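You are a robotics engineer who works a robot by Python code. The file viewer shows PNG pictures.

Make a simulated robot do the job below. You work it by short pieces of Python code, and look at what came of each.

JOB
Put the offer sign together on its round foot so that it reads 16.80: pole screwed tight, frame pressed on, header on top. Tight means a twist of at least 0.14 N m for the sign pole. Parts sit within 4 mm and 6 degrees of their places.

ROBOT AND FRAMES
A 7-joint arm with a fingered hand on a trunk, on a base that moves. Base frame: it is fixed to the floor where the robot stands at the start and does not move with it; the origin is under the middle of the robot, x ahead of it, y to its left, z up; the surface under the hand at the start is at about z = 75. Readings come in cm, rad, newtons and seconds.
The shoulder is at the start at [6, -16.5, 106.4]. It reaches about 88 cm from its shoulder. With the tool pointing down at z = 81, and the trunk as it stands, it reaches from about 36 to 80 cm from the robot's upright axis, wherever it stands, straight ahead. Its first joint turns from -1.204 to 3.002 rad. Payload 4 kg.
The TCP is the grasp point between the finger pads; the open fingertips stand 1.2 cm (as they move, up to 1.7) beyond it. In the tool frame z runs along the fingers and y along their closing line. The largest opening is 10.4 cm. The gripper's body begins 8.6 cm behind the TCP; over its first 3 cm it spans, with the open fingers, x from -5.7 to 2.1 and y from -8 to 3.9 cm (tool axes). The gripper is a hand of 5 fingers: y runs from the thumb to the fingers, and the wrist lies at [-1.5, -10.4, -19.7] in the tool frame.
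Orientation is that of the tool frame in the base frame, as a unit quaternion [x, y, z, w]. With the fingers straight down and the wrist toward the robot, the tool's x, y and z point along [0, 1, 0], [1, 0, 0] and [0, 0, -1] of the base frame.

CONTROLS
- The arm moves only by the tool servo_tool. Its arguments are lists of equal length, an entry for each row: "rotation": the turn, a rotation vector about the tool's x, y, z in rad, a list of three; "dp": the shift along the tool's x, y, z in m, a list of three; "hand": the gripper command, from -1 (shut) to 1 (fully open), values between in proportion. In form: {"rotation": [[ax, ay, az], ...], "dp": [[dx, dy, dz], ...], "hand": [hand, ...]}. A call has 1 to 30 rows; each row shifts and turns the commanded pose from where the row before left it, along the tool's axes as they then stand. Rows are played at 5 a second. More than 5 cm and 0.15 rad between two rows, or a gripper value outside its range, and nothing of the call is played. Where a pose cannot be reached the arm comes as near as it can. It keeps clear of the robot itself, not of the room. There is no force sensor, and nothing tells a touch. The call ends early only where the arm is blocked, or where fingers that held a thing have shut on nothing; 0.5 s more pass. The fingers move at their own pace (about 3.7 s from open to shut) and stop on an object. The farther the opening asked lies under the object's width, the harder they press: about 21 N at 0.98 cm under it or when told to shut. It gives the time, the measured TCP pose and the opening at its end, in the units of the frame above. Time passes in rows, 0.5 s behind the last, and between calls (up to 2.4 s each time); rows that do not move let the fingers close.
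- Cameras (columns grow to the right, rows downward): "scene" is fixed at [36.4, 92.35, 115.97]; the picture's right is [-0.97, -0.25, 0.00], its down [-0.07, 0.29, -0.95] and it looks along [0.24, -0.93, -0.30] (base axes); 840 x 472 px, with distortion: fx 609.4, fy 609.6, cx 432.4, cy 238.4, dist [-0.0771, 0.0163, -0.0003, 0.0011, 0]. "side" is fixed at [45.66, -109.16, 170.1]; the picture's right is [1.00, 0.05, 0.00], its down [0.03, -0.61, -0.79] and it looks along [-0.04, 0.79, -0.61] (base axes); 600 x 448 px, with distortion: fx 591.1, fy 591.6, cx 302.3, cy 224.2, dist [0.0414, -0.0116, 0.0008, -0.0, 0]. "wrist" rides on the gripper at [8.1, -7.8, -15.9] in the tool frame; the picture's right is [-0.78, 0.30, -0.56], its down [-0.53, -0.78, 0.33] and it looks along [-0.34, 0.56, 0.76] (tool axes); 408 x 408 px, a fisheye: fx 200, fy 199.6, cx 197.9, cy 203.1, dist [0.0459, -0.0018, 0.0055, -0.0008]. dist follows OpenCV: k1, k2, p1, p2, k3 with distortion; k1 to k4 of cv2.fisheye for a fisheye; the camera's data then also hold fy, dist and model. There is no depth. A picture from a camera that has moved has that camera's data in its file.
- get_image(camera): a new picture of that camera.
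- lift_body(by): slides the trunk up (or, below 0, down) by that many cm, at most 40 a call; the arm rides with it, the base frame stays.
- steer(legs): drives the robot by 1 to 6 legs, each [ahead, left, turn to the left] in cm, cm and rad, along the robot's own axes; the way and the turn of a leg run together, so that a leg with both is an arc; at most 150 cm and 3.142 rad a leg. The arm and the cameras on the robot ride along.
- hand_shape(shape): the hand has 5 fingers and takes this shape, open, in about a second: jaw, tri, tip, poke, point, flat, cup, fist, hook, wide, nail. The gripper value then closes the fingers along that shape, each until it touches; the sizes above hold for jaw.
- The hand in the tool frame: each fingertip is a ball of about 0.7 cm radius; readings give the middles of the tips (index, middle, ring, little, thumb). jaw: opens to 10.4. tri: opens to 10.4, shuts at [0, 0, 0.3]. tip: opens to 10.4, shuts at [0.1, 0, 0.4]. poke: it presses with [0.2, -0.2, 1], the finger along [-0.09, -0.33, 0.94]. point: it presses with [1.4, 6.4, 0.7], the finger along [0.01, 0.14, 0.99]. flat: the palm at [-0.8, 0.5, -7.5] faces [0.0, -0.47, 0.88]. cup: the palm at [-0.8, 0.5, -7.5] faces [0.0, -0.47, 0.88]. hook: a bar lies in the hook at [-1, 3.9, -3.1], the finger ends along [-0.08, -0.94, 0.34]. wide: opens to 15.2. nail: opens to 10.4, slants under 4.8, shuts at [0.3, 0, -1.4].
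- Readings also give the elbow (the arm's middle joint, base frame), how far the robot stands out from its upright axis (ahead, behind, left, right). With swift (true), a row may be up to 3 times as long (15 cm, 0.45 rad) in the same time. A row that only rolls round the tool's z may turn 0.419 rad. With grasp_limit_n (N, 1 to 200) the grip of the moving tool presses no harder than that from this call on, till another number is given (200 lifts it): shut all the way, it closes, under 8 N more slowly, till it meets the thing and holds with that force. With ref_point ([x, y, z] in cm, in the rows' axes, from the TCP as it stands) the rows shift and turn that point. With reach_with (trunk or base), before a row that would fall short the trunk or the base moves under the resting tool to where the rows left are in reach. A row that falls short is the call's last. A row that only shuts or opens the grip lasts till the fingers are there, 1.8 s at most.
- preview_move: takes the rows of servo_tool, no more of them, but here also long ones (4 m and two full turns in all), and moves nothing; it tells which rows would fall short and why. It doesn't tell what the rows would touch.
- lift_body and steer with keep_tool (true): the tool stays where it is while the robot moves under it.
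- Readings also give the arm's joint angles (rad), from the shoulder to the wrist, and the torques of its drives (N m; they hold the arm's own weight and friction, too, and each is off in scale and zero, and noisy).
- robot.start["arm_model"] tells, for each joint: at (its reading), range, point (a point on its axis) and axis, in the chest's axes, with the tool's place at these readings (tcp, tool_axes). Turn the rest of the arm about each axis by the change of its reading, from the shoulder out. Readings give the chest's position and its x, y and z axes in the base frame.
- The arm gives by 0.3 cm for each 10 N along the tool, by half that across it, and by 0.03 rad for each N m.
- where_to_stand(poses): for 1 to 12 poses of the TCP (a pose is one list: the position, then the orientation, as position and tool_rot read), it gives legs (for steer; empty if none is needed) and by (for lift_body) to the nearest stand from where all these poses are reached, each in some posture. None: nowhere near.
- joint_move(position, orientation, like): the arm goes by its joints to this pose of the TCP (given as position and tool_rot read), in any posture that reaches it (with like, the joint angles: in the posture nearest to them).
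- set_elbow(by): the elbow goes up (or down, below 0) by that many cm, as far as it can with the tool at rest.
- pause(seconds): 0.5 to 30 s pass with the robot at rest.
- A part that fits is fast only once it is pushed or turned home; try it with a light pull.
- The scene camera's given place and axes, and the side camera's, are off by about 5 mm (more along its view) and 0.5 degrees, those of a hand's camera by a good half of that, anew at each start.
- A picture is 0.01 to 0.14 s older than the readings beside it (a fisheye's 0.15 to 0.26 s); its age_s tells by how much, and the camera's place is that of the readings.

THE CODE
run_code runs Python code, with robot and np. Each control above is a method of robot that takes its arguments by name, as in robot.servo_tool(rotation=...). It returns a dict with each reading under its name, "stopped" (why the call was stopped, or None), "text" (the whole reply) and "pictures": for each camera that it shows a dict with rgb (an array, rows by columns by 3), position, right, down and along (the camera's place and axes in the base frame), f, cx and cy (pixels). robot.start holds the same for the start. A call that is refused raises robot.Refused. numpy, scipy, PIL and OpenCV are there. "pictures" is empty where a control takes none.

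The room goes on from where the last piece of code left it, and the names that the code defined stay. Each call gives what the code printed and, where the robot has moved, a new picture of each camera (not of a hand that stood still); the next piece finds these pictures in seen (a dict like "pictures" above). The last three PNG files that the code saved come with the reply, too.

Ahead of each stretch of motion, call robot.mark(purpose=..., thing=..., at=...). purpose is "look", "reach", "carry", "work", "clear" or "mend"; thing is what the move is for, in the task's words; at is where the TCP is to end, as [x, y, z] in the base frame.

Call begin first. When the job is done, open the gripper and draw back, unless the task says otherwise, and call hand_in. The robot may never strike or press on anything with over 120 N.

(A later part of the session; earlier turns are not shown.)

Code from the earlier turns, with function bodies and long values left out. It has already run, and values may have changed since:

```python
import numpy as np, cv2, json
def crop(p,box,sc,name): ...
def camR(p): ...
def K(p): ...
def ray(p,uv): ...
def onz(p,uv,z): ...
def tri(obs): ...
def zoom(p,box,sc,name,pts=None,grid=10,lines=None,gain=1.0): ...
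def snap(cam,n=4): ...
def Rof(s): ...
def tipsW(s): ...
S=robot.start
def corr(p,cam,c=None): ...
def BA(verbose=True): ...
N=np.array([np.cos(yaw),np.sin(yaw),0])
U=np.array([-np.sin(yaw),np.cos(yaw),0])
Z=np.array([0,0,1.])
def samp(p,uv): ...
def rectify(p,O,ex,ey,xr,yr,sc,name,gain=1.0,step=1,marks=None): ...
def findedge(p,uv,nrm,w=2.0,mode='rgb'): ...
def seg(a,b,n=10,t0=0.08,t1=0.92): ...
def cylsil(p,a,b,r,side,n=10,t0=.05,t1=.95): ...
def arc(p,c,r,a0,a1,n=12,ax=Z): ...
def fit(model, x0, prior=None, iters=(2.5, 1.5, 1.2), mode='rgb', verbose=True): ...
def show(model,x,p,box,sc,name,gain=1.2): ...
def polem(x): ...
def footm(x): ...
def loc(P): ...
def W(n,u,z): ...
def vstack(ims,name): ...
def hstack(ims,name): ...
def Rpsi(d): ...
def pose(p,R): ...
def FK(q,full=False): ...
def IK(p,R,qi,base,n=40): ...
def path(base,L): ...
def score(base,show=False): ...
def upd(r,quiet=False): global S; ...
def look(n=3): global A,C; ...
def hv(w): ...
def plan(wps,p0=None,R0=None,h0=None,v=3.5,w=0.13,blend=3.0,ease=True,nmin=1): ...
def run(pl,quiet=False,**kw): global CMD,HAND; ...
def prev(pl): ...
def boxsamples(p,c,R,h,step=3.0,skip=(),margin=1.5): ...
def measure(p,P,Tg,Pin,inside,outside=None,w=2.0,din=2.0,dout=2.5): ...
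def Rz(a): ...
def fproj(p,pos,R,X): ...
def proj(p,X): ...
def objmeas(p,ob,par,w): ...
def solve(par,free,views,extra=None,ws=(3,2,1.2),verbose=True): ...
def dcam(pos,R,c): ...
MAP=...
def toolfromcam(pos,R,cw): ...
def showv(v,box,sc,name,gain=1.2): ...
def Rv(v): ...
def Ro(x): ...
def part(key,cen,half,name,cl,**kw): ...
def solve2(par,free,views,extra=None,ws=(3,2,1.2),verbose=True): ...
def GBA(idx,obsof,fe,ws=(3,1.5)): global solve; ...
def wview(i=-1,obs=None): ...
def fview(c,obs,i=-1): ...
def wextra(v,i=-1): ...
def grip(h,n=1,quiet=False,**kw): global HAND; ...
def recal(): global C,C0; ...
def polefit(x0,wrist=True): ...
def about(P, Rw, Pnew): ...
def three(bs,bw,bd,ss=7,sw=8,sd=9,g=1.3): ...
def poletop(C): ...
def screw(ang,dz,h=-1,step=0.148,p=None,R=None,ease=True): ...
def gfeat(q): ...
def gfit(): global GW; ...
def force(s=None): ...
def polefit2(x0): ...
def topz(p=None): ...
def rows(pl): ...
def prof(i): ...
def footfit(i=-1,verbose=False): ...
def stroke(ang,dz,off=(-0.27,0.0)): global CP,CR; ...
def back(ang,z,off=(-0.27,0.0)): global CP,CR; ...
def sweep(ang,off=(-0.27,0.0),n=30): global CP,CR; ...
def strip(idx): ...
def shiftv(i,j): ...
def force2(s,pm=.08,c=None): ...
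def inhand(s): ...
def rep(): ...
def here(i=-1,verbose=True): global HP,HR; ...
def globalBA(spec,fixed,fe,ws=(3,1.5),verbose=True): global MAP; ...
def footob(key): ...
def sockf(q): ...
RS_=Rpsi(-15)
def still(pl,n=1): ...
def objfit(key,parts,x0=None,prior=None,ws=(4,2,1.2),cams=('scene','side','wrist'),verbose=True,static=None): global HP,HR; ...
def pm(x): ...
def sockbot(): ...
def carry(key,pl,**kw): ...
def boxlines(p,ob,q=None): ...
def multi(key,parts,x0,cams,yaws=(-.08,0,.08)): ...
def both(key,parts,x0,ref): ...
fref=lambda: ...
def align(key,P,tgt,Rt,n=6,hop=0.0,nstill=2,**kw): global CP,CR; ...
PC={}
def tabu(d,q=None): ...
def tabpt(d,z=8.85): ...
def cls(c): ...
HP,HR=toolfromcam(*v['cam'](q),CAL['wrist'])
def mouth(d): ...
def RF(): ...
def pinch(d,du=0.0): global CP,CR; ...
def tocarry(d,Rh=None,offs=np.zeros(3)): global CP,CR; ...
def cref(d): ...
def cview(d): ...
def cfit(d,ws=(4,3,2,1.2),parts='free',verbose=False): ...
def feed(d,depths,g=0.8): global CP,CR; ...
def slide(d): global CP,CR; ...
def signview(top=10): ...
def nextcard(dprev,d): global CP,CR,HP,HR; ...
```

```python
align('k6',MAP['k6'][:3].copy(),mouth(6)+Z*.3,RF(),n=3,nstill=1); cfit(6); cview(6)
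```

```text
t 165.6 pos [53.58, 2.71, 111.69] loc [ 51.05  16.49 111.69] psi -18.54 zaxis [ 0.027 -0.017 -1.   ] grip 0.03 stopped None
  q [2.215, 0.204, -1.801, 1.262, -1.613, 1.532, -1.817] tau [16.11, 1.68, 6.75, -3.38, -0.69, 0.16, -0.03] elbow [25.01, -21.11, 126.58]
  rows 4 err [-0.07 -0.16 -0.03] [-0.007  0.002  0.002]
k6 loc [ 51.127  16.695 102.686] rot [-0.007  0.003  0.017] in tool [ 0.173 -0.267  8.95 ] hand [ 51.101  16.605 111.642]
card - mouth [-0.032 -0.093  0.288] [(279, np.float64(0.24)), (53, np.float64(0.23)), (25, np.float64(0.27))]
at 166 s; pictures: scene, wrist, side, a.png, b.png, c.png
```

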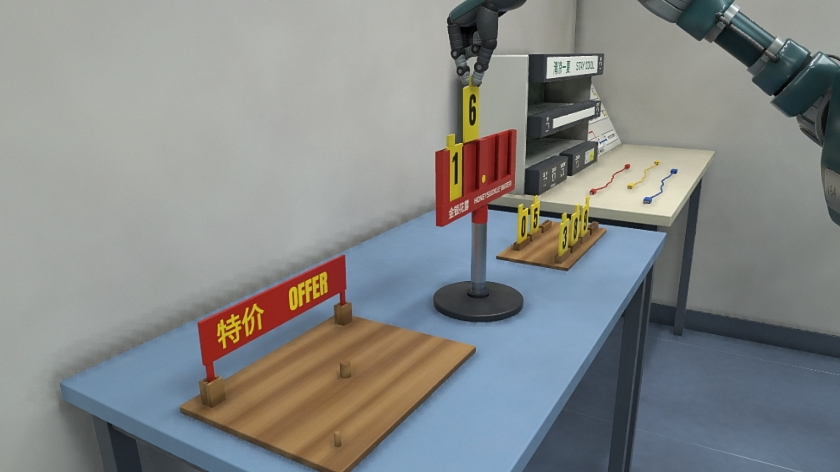

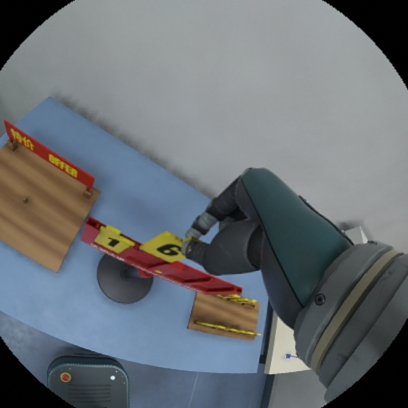

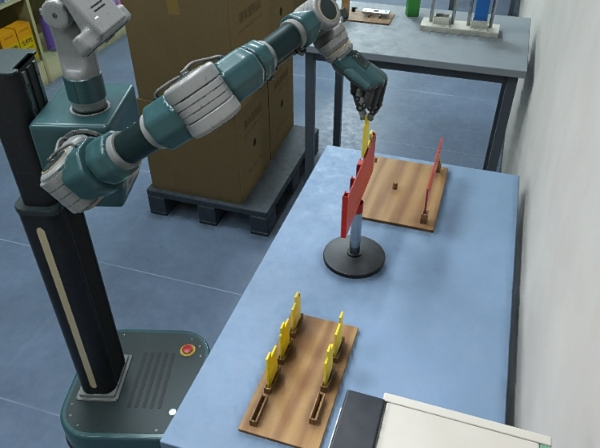

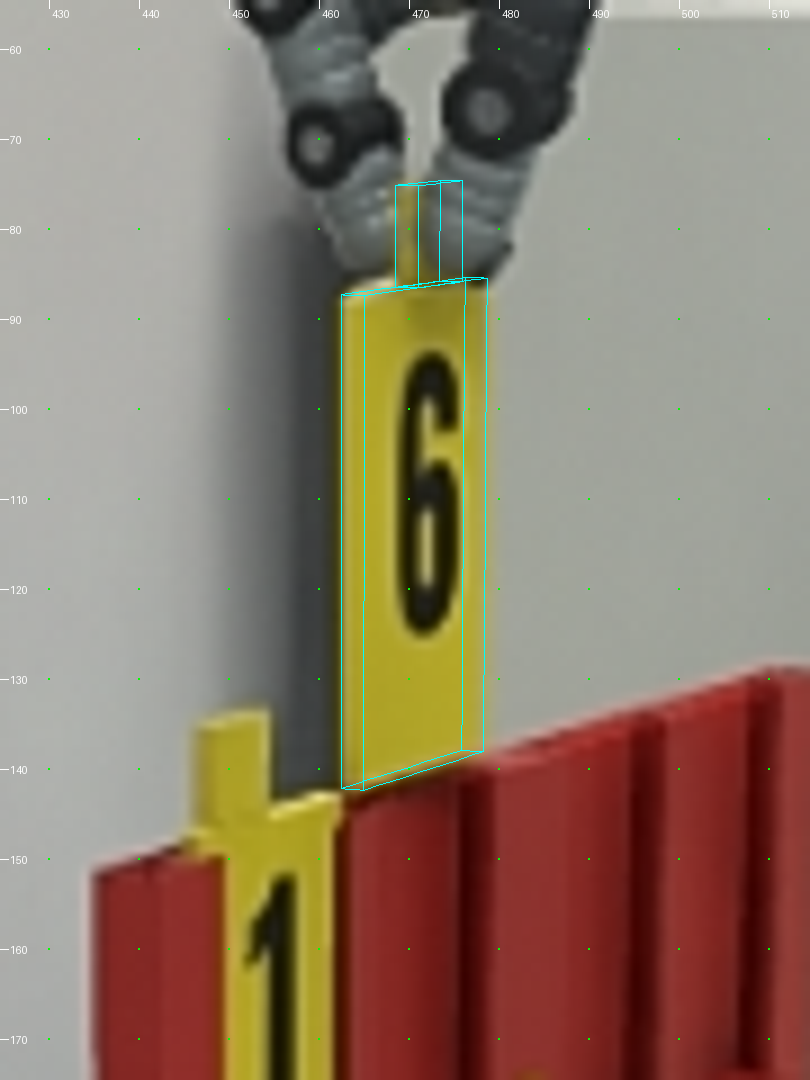

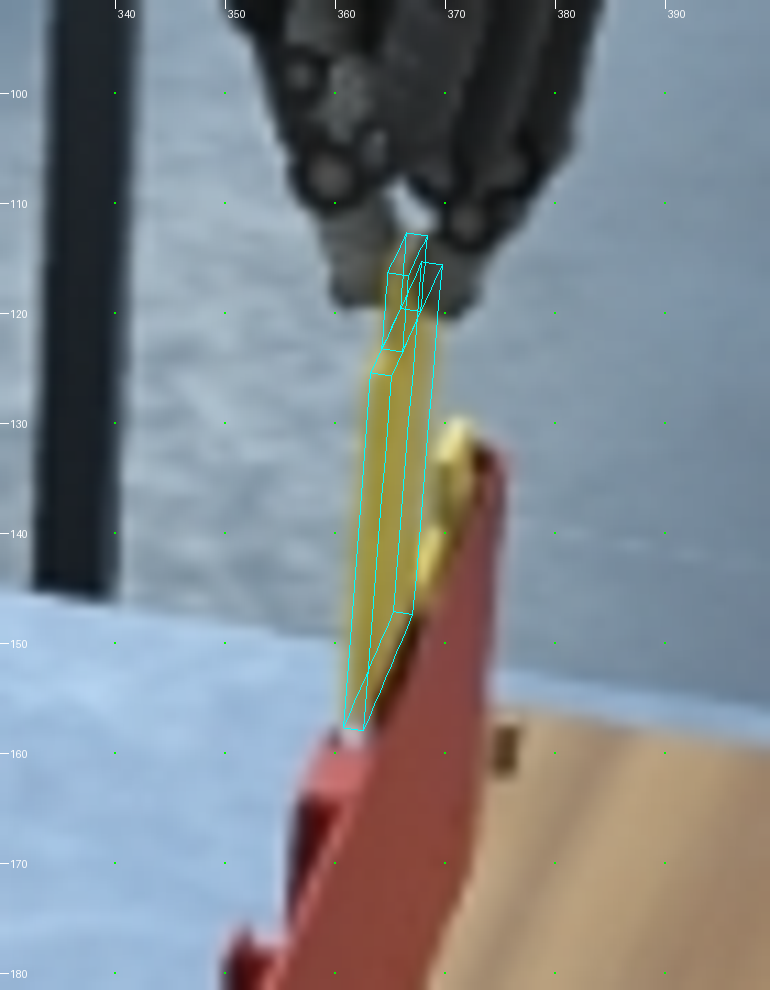

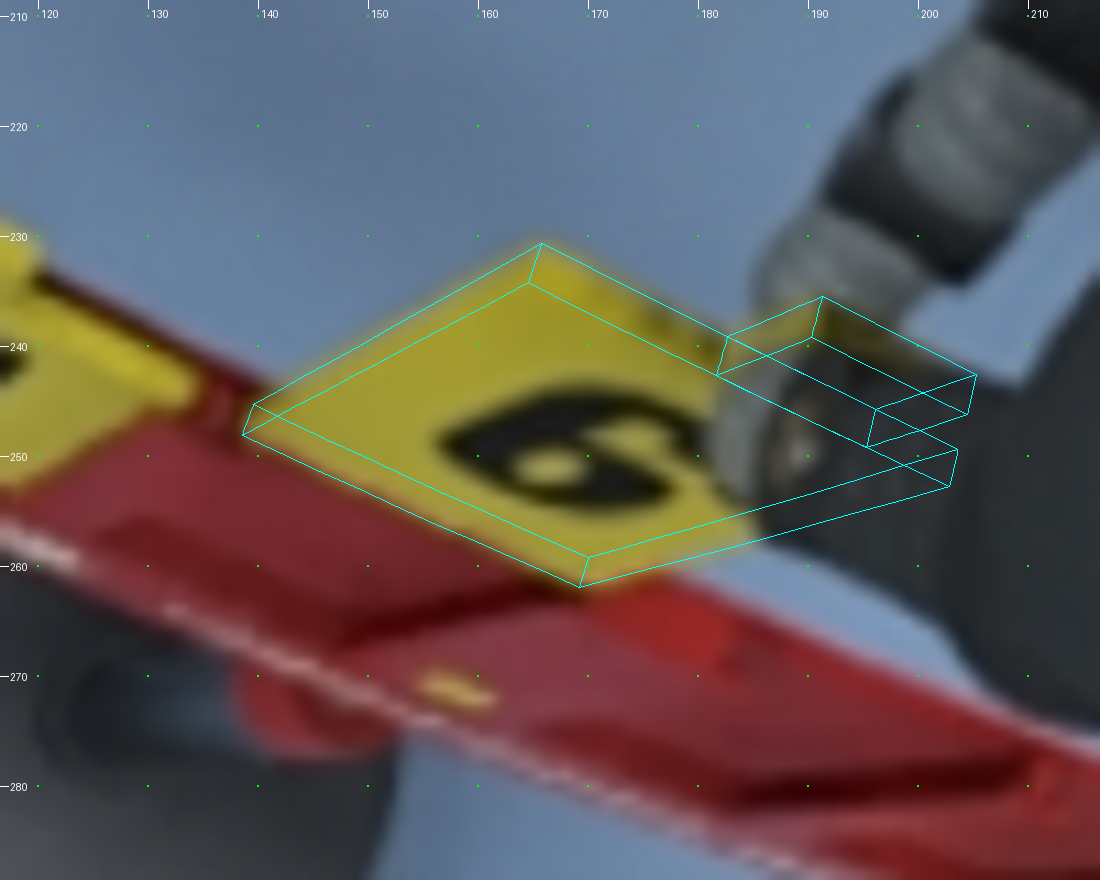

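```python
feed(6,[-.25,-.05,.25,.6,1.0]); cfit(6,parts='held'); cview(6)
```

```text
t 167.0 pos [53.61, 2.73, 110.4] loc [ 51.08  16.51 110.4 ] psi -19.06 zaxis [ 0.035 -0.015 -0.999] grip 0.03 stopped None
  q [2.213, 0.211, -1.831, 1.302, -1.614, 1.504, -1.773] tau [16.42, 1.56, 6.55, -3.28, -0.75, 0.1, -0.04] elbow [24.47, -21.31, 126.36]
  rows 6 err [-0.09 -0.11  0.05] [-0.    -0.003 -0.004]
  resid [ 0.34 -0.27 -0.07 -0.1  -0.16 -0.02  0.  ] F on things [0.4 0.4 0.3] M [-0.13 -0.05 -0.06]
[[0.23, 0.69, 0.61], [-0.86, -0.14, -5.9], [-2.52, -0.4, -6.59], [-3.69, -0.62, -6.96], [0.1, -0.68, 0.31]]
k6 loc [ 51.095  16.887 101.844] rot [-0.002  0.003  0.035] in tool [ 0.269 -0.417  8.75 ] hand [ 51.161  16.637 110.604]
card - mouth [-0.062  0.1   -0.554] [(259, np.float64(0.24)), (31, np.float64(0.09)), (14, np.float64(0.25))]
at 167 s; pictures: scene, wrist, side, a.png, b.png, c.png
```

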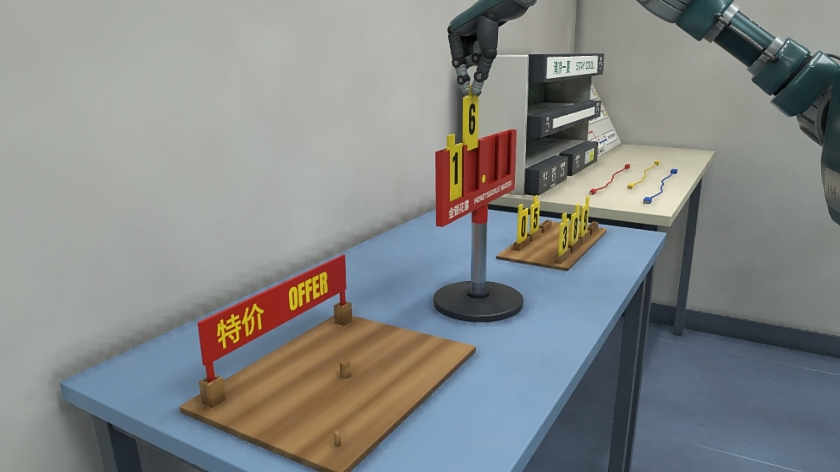

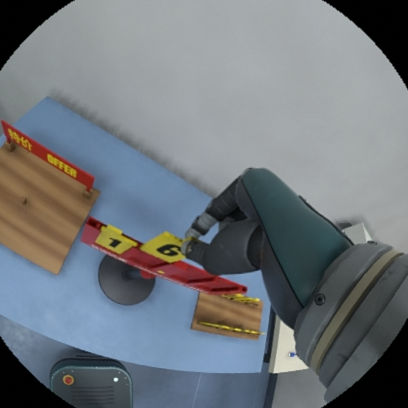

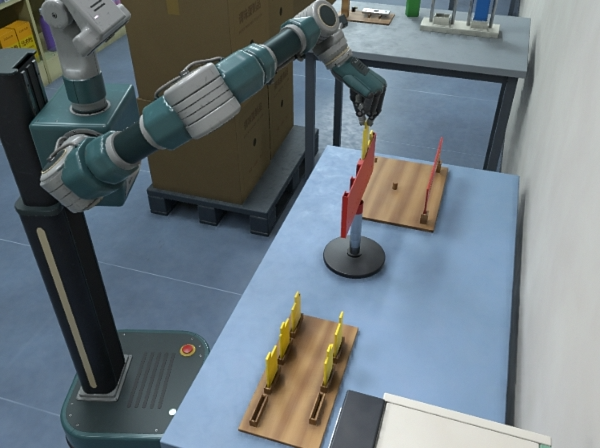

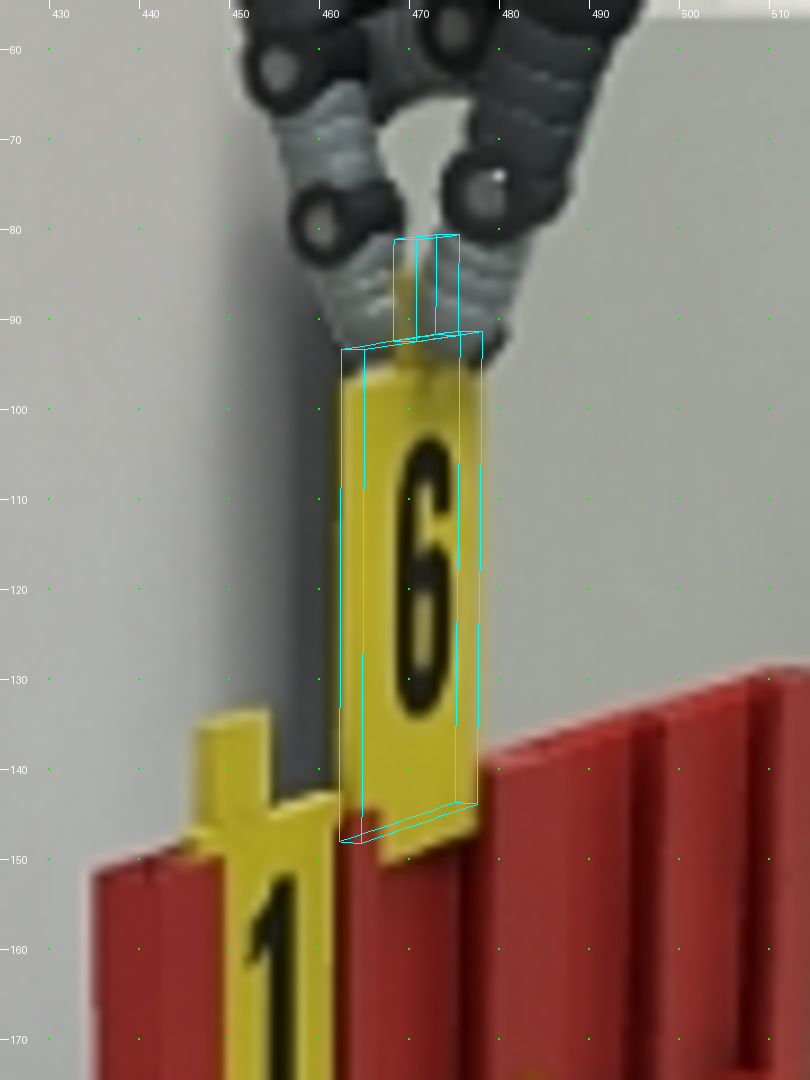

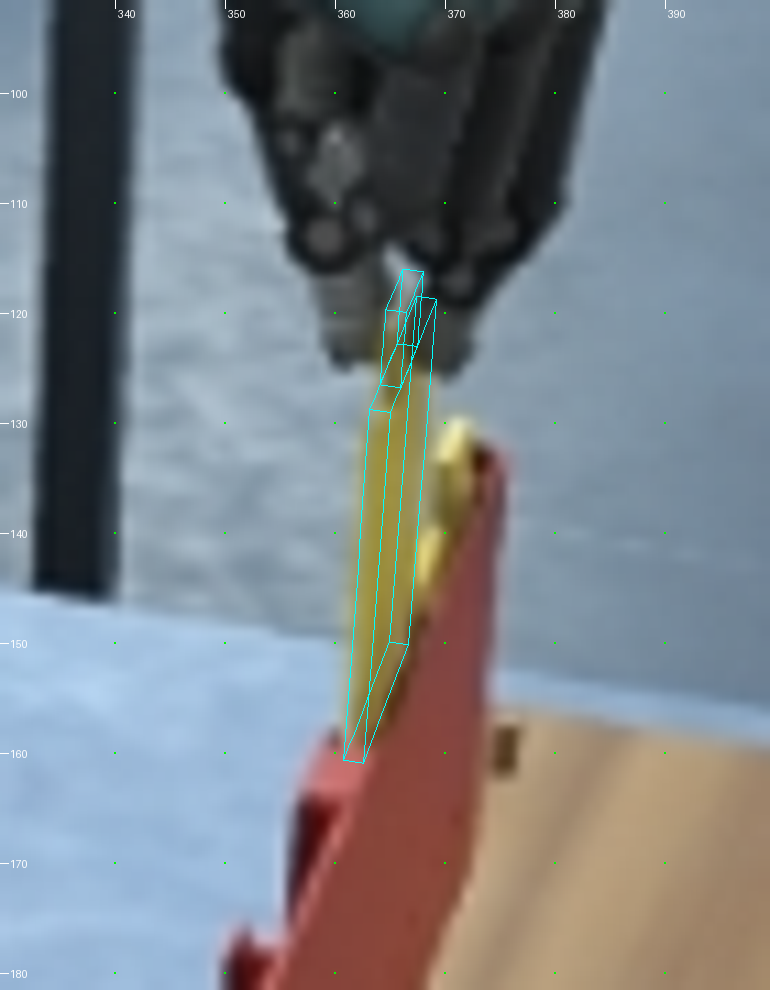

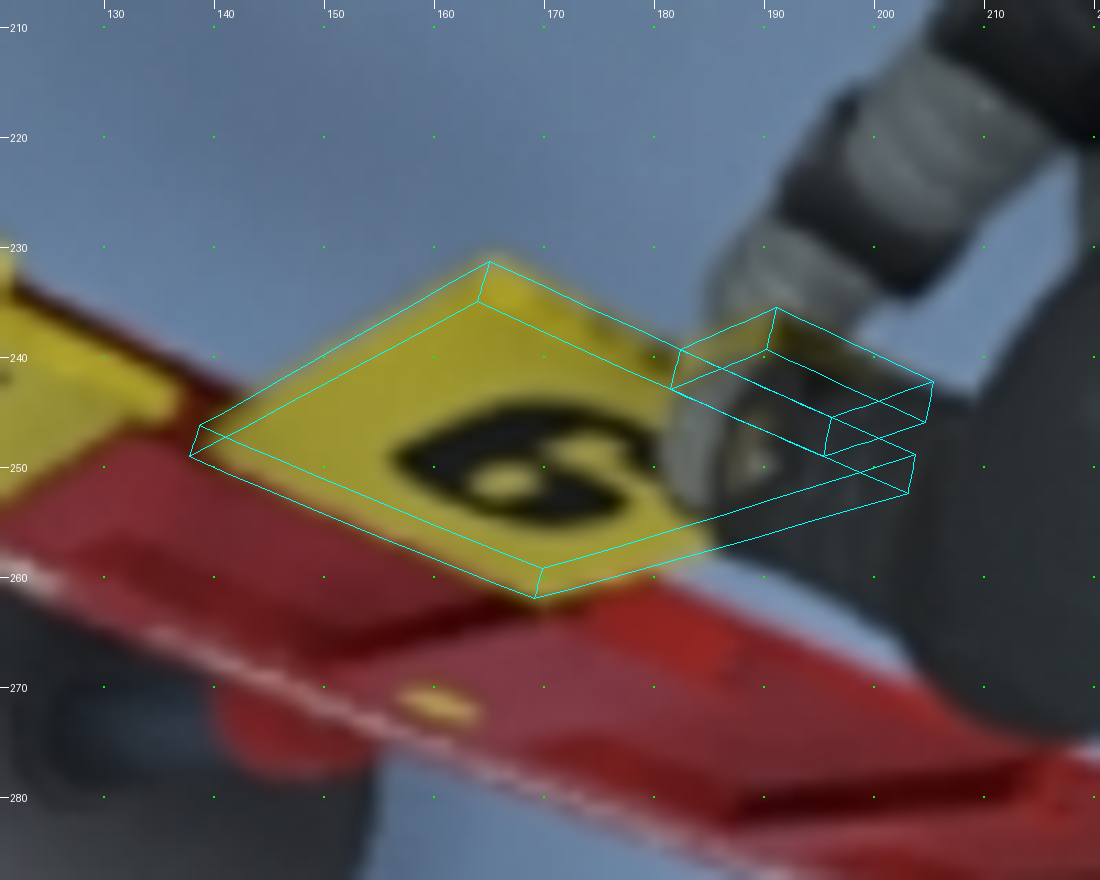

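```python
MAP['k6'][2]=MAP['fr'][2]-1.0; HP[2]=110.38
slide(6)
```

```text
t 169.2 pos [53.65, 2.87, 103.94] loc [ 51.08  16.66 103.94] psi -19.22 zaxis [ 0.035 -0.015 -0.999] grip 0.03 stopped None
  q [2.138, 0.239, -1.876, 1.419, -1.688, 1.438, -1.655] tau [16.29, 0.0, 7.39, -2.58, -0.66, -0.13, 0.01] elbow [25.9, -22.4, 124.26]
  rows 9 err [-0.07  0.04 -0.02] [ 0.001  0.    -0.003]
  resid [-0.19 -1.52  0.32  0.36 -0.06 -0.32  0.05] F on things [ 0.5  2.7 -0.6] M [-0.31 -0.16 -0.14]
[[0.23, 0.69, 0.61], [-0.86, -0.14, -5.9], [-2.52, -0.4, -6.59], [-3.69, -0.62, -6.96], [0.1, -0.68, 0.31]]
k6 loc [51.084 16.831 95.039] rot [-0.002  0.014  0.021] in tool [ 0.249 -0.446  8.943] hand [ 51.179  16.606 103.993]
card - mouth [-0.071  0.047 -7.359] [(230, np.float64(0.28)), (22, np.float64(0.21)), (6, np.float64(0.54))]
at 169 s; pictures: scene, wrist, side, a.png, b.png
```

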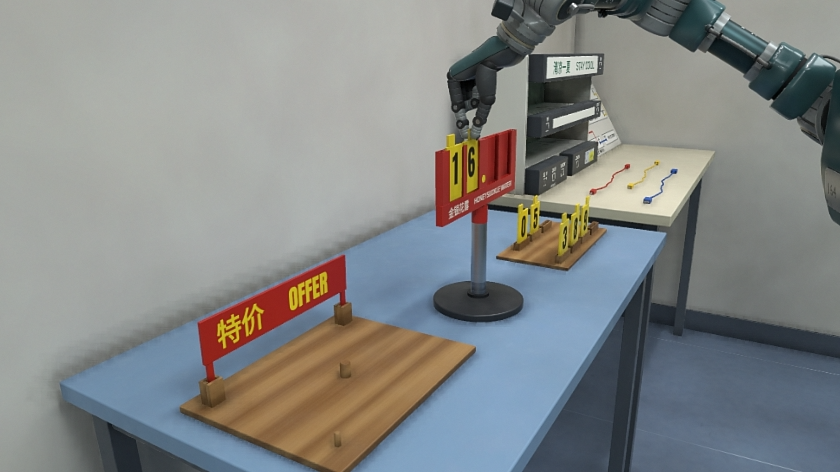

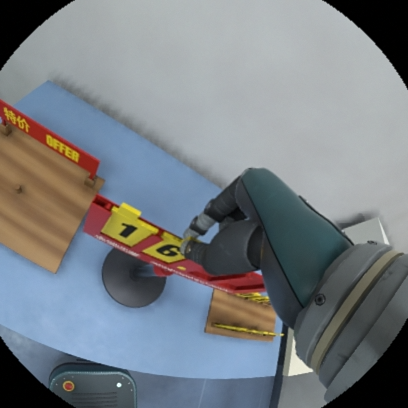

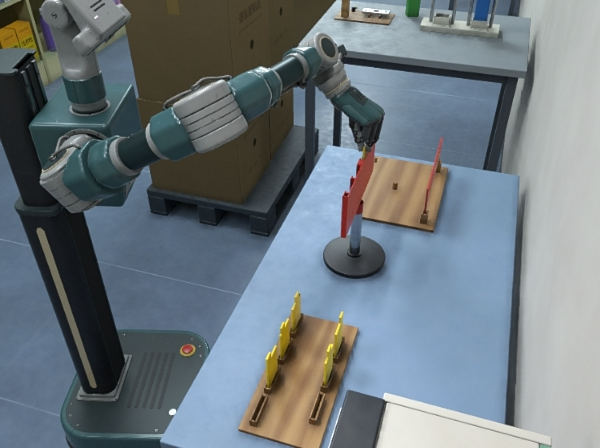

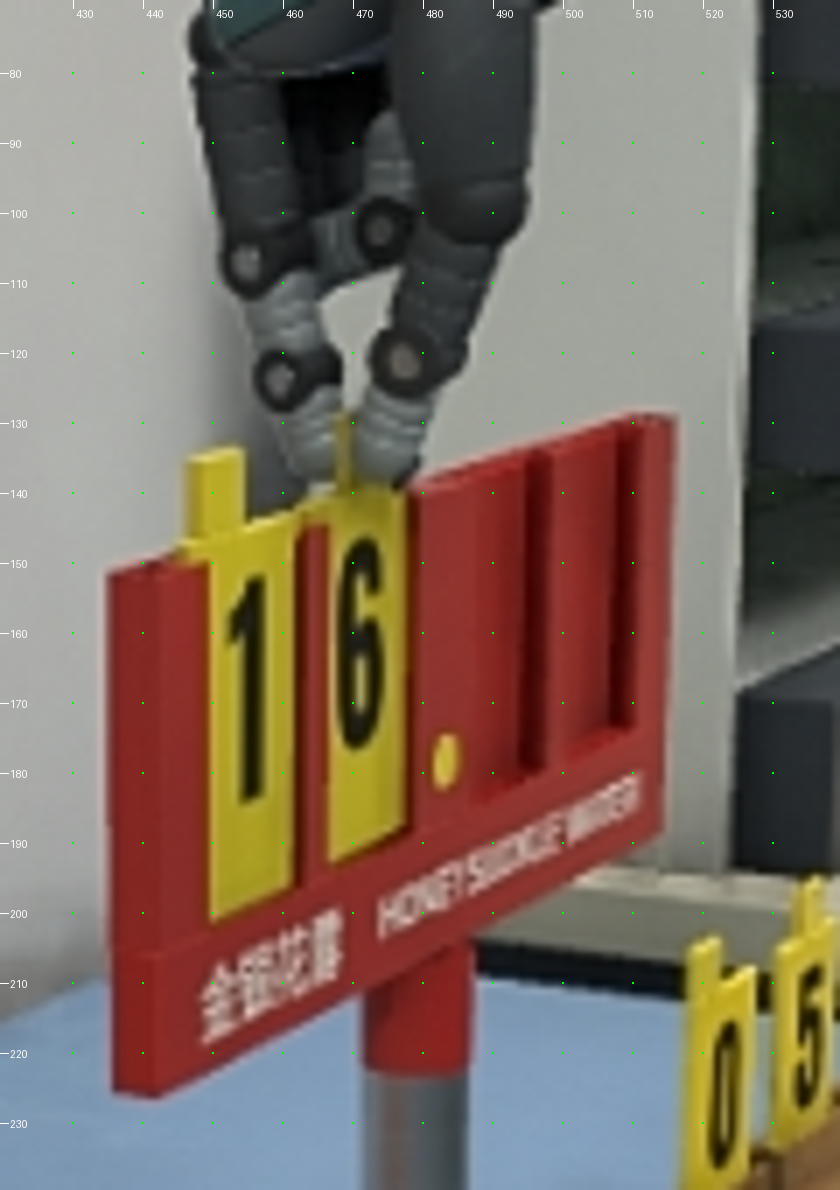

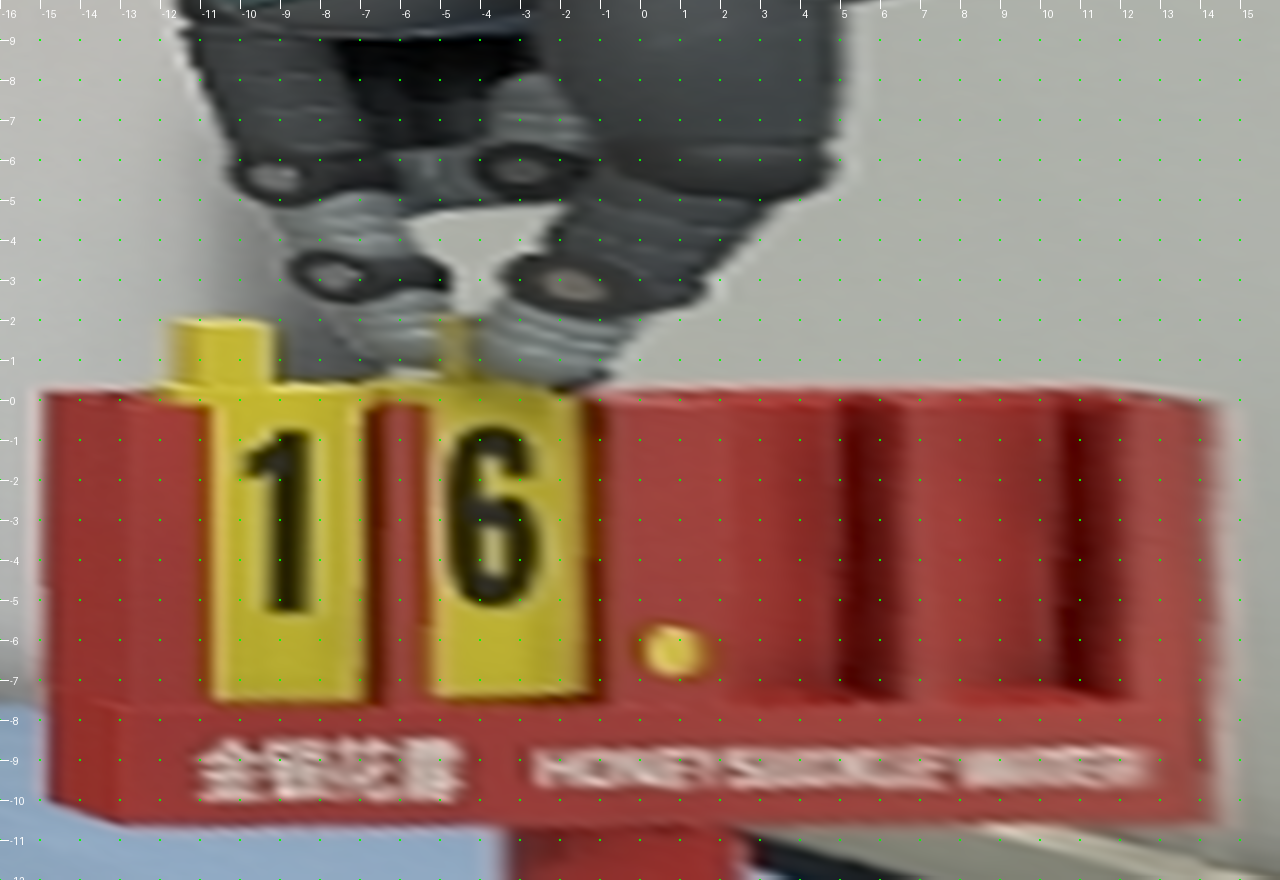

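```python
nextcard(6,8)
```

```text
every row is in reach
fingertips at the last pose, as now bent (base frame): [[39.8, -32.7, 84.3], [37.3, -32.9, 89.4], [36.4, -34.4, 90.4], [36.2, -35.5, 90.9], [35.8, -31.7, 84.4]]
t 175.0 pos [37.84, -32.31, 84.82] loc [ 44.91 -21.42  84.82] psi -14.95 zaxis [ 0.001  0.006 -1.   ] grip 2.79 stopped None
  q [1.986, 1.503, -2.065, 2.213, -2.173, 1.154, -2.021] tau [6.94, -4.42, 8.13, 1.08, -0.62, -0.04, -0.02] elbow [2.03, -50.36, 107.43]
  rows 19 err [-0.17  0.04 -0.18] [ 0.006 -0.001  0.001]
k8 loc [ 45.043 -20.277  76.   ] rot [ 0.    -0.001 -0.004] in tool [1.073 0.031 9.029] hand [ 45.025 -21.384  85.025]
tab - hand [ 0.005 -0.06  -0.045]
at 175 s; pictures: scene, wrist, side, c.png, a.png, b.png
```

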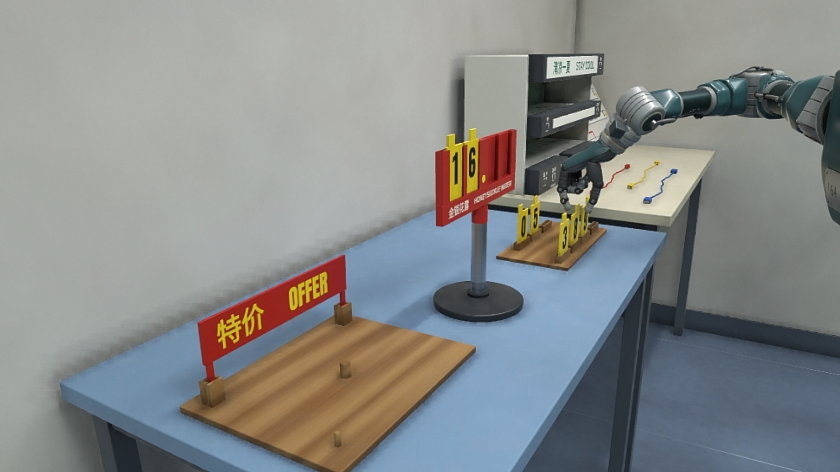

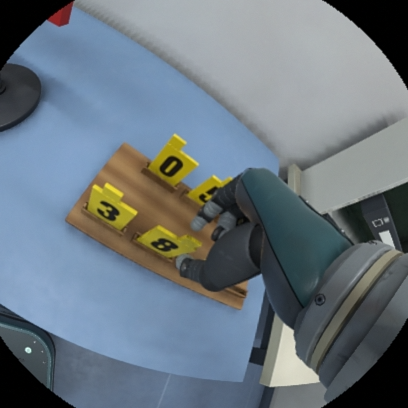

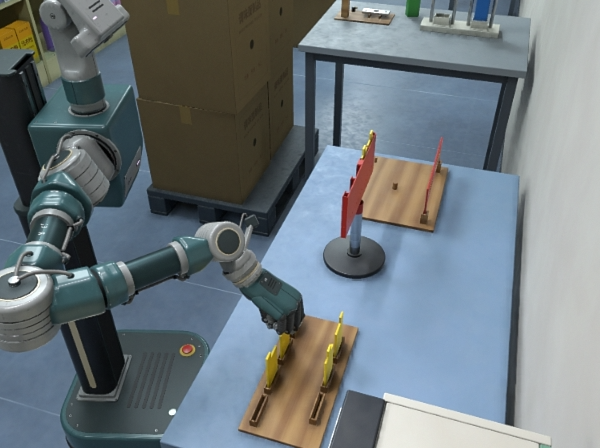

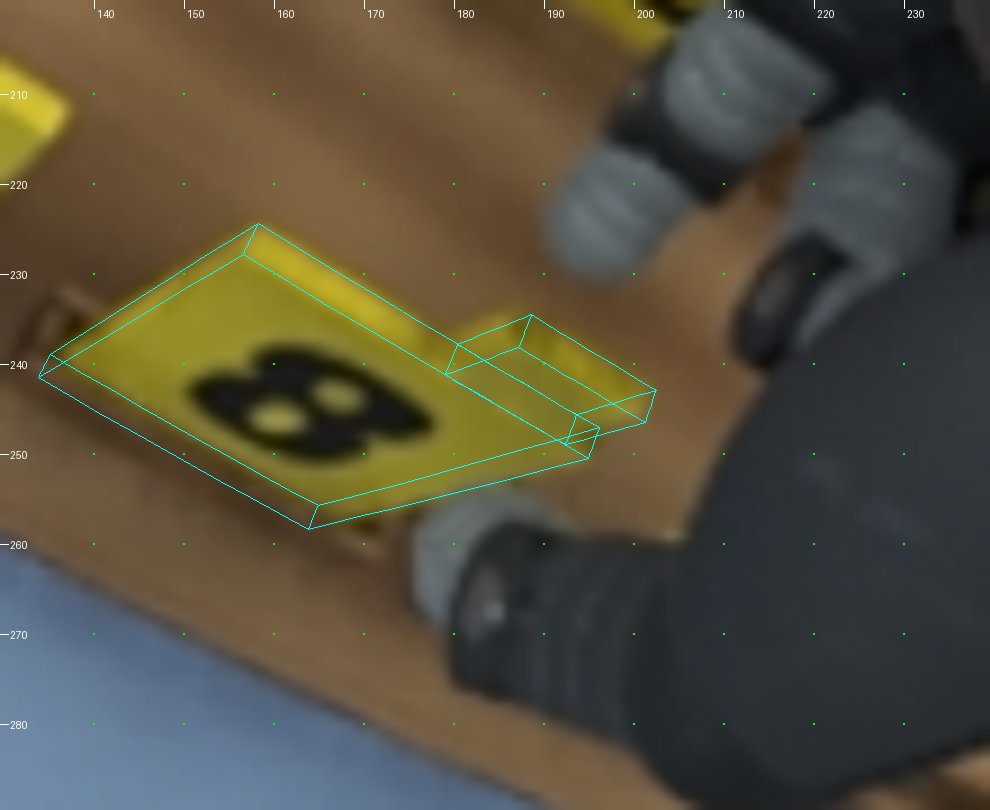

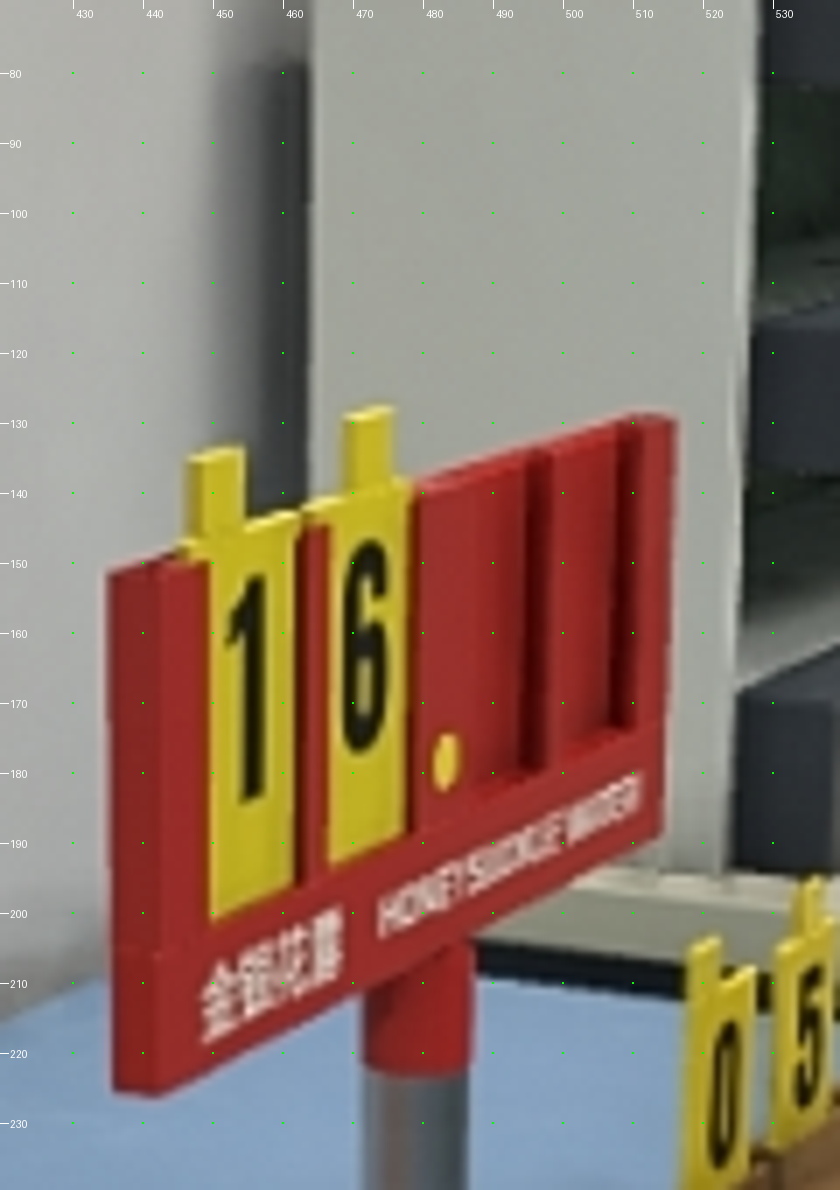

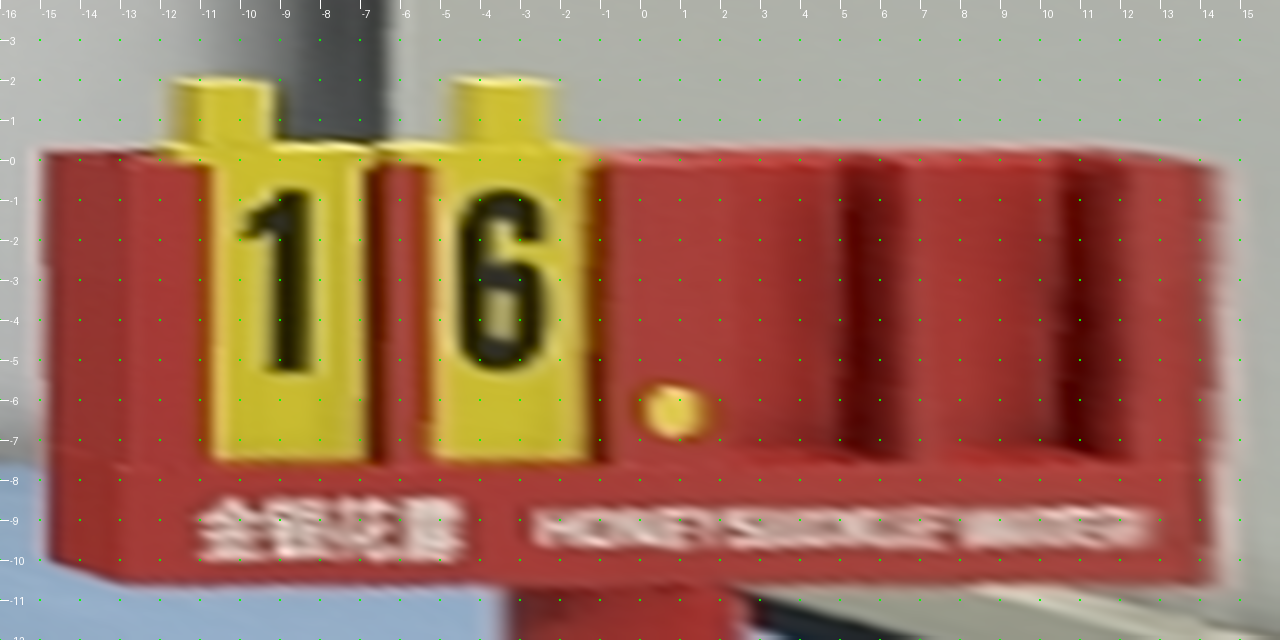

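```python
HP[2]=84.95
pinch(8,0.08)
```

```text
t 176.6 pos [37.85, -32.32, 84.66] loc [ 44.93 -21.42  84.66] psi -14.95 zaxis [ 0.001  0.006 -1.   ] grip 0.0 stopped None
  q [1.986, 1.499, -2.063, 2.211, -2.171, 1.155, -2.018] tau [6.96, -4.58, 7.94, 0.79, -0.62, -0.03, -0.07] elbow [1.71, -50.26, 107.24]
  rows 2 err [-0.12 -0.03 -0.32] [ 0.006 -0.001  0.001]
[[0.16, 0.53, 0.4], [-0.97, -0.39, -4.75], [-2.53, -0.65, -5.59], [-3.55, -0.74, -6.31], [0.02, -1.04, 0.29]]
k8 loc [ 44.985 -20.26   75.985] rot [-0.002 -0.025  0.023] in tool [ 1.021 -0.041  8.804] hand [ 45.028 -21.323  84.784]
at 177 s; pictures: scene, wrist, side, a.png
```

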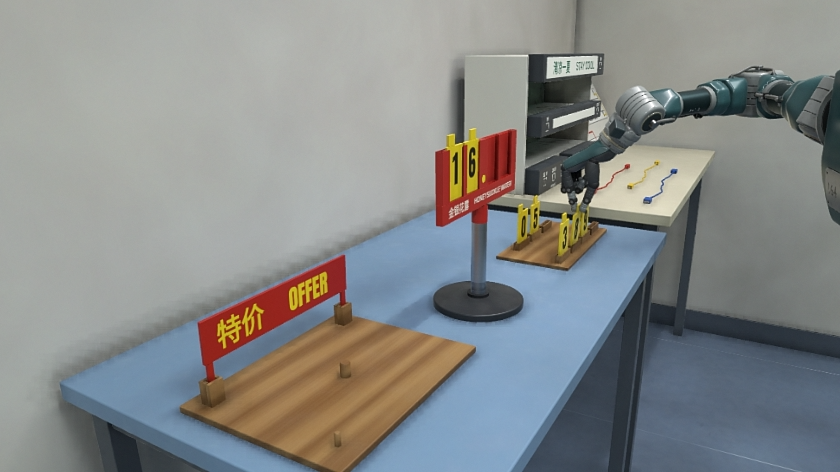

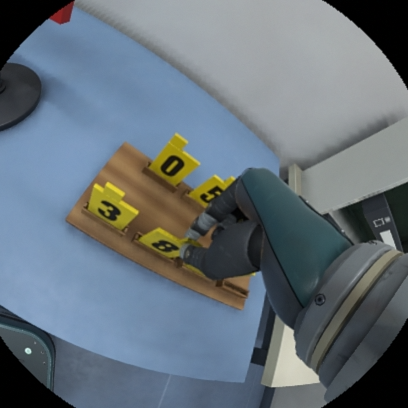

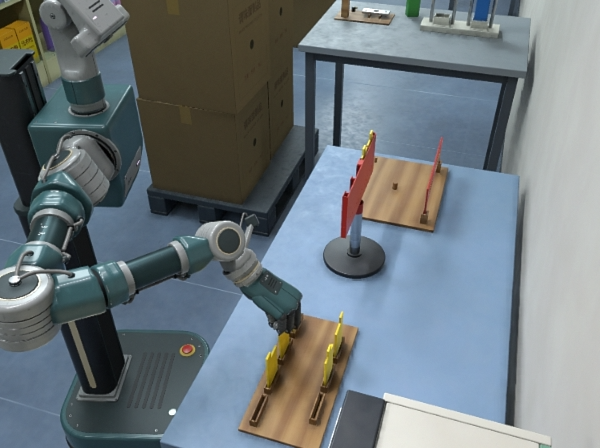

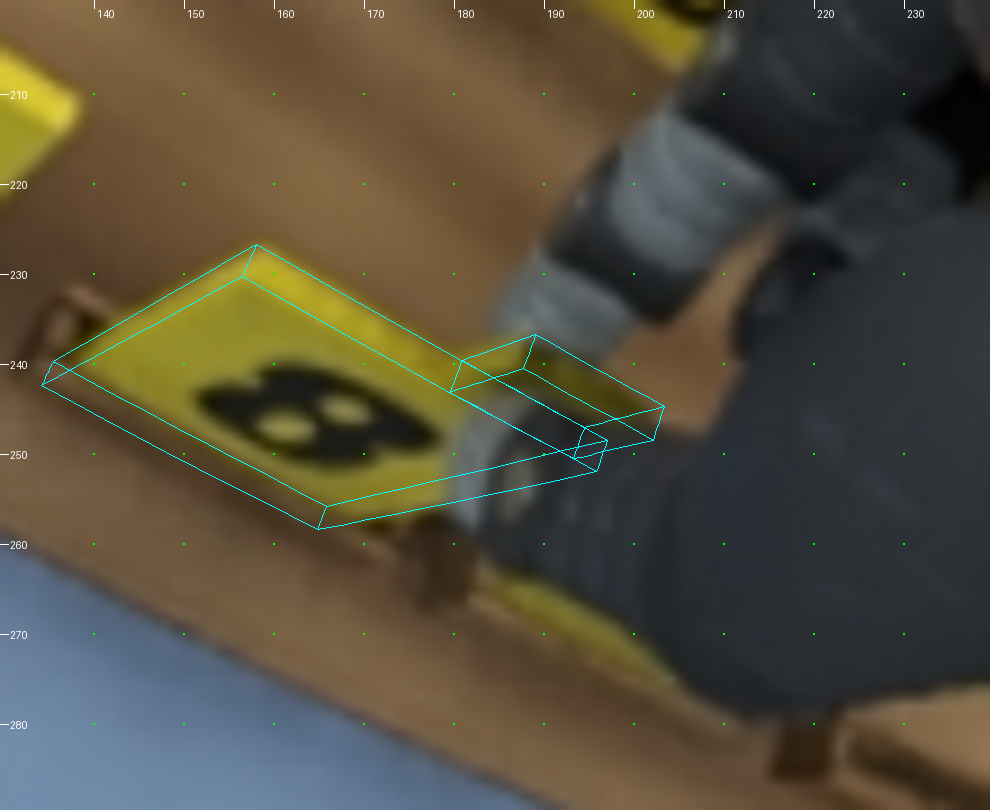

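```python
RH=Rv(-0.022*U)@Rz(-0.045)@RS_
tocarry(8,Rh=RH,offs=0.25*N+0.05*U)
MAP['k8']=np.r_[np.array(S['position'])+U*1.1+N*0.05-Z*8.85,0,0,0]
cfit(8,ws=(6,4,3,2,1.2)); cview(8)
```

```text
every row is in reach
fingertips at the last pose, as now bent (base frame): [[52.4, -5.1, 111.6], [51.1, -5.8, 116.8], [50.3, -7.2, 117.6], [49.9, -8.2, 118.3], [50.9, -4.8, 111.7]]
t 180.4 pos [52.02, -5.37, 112.13] loc [ 51.64   8.28 112.13] psi -17.82 zaxis [ 0.023 -0.008 -1.   ] grip 0.0 stopped None
  q [2.255, 0.431, -1.81, 1.454, -1.616, 1.522, -1.861] tau [15.32, -0.72, 7.13, -2.87, -0.79, -0.04, -0.01] elbow [22.22, -28.75, 126.27]
  rows 18 err [ 0.2  -0.16  0.03] [-0.002 -0.002 -0.004]
[[0.15, 0.29, 0.43], [-0.73, -0.11, -5.88], [-2.52, -0.44, -6.52], [-3.72, -0.55, -7.14], [0.02, -1.04, 0.29]]
k8 loc [ 51.332   9.225 103.241] rot [-0.011 -0.011  0.089] in tool [ 0.757 -0.51   9.128] hand [ 51.591   8.466 112.38 ]
card - mouth [ 0.134 -0.124  0.84 ] [(268, np.float64(0.34)), (46, np.float64(0.24)), (26, np.float64(0.26))]
at 180 s; pictures: scene, wrist, side, a.png, b.png, c.png
```

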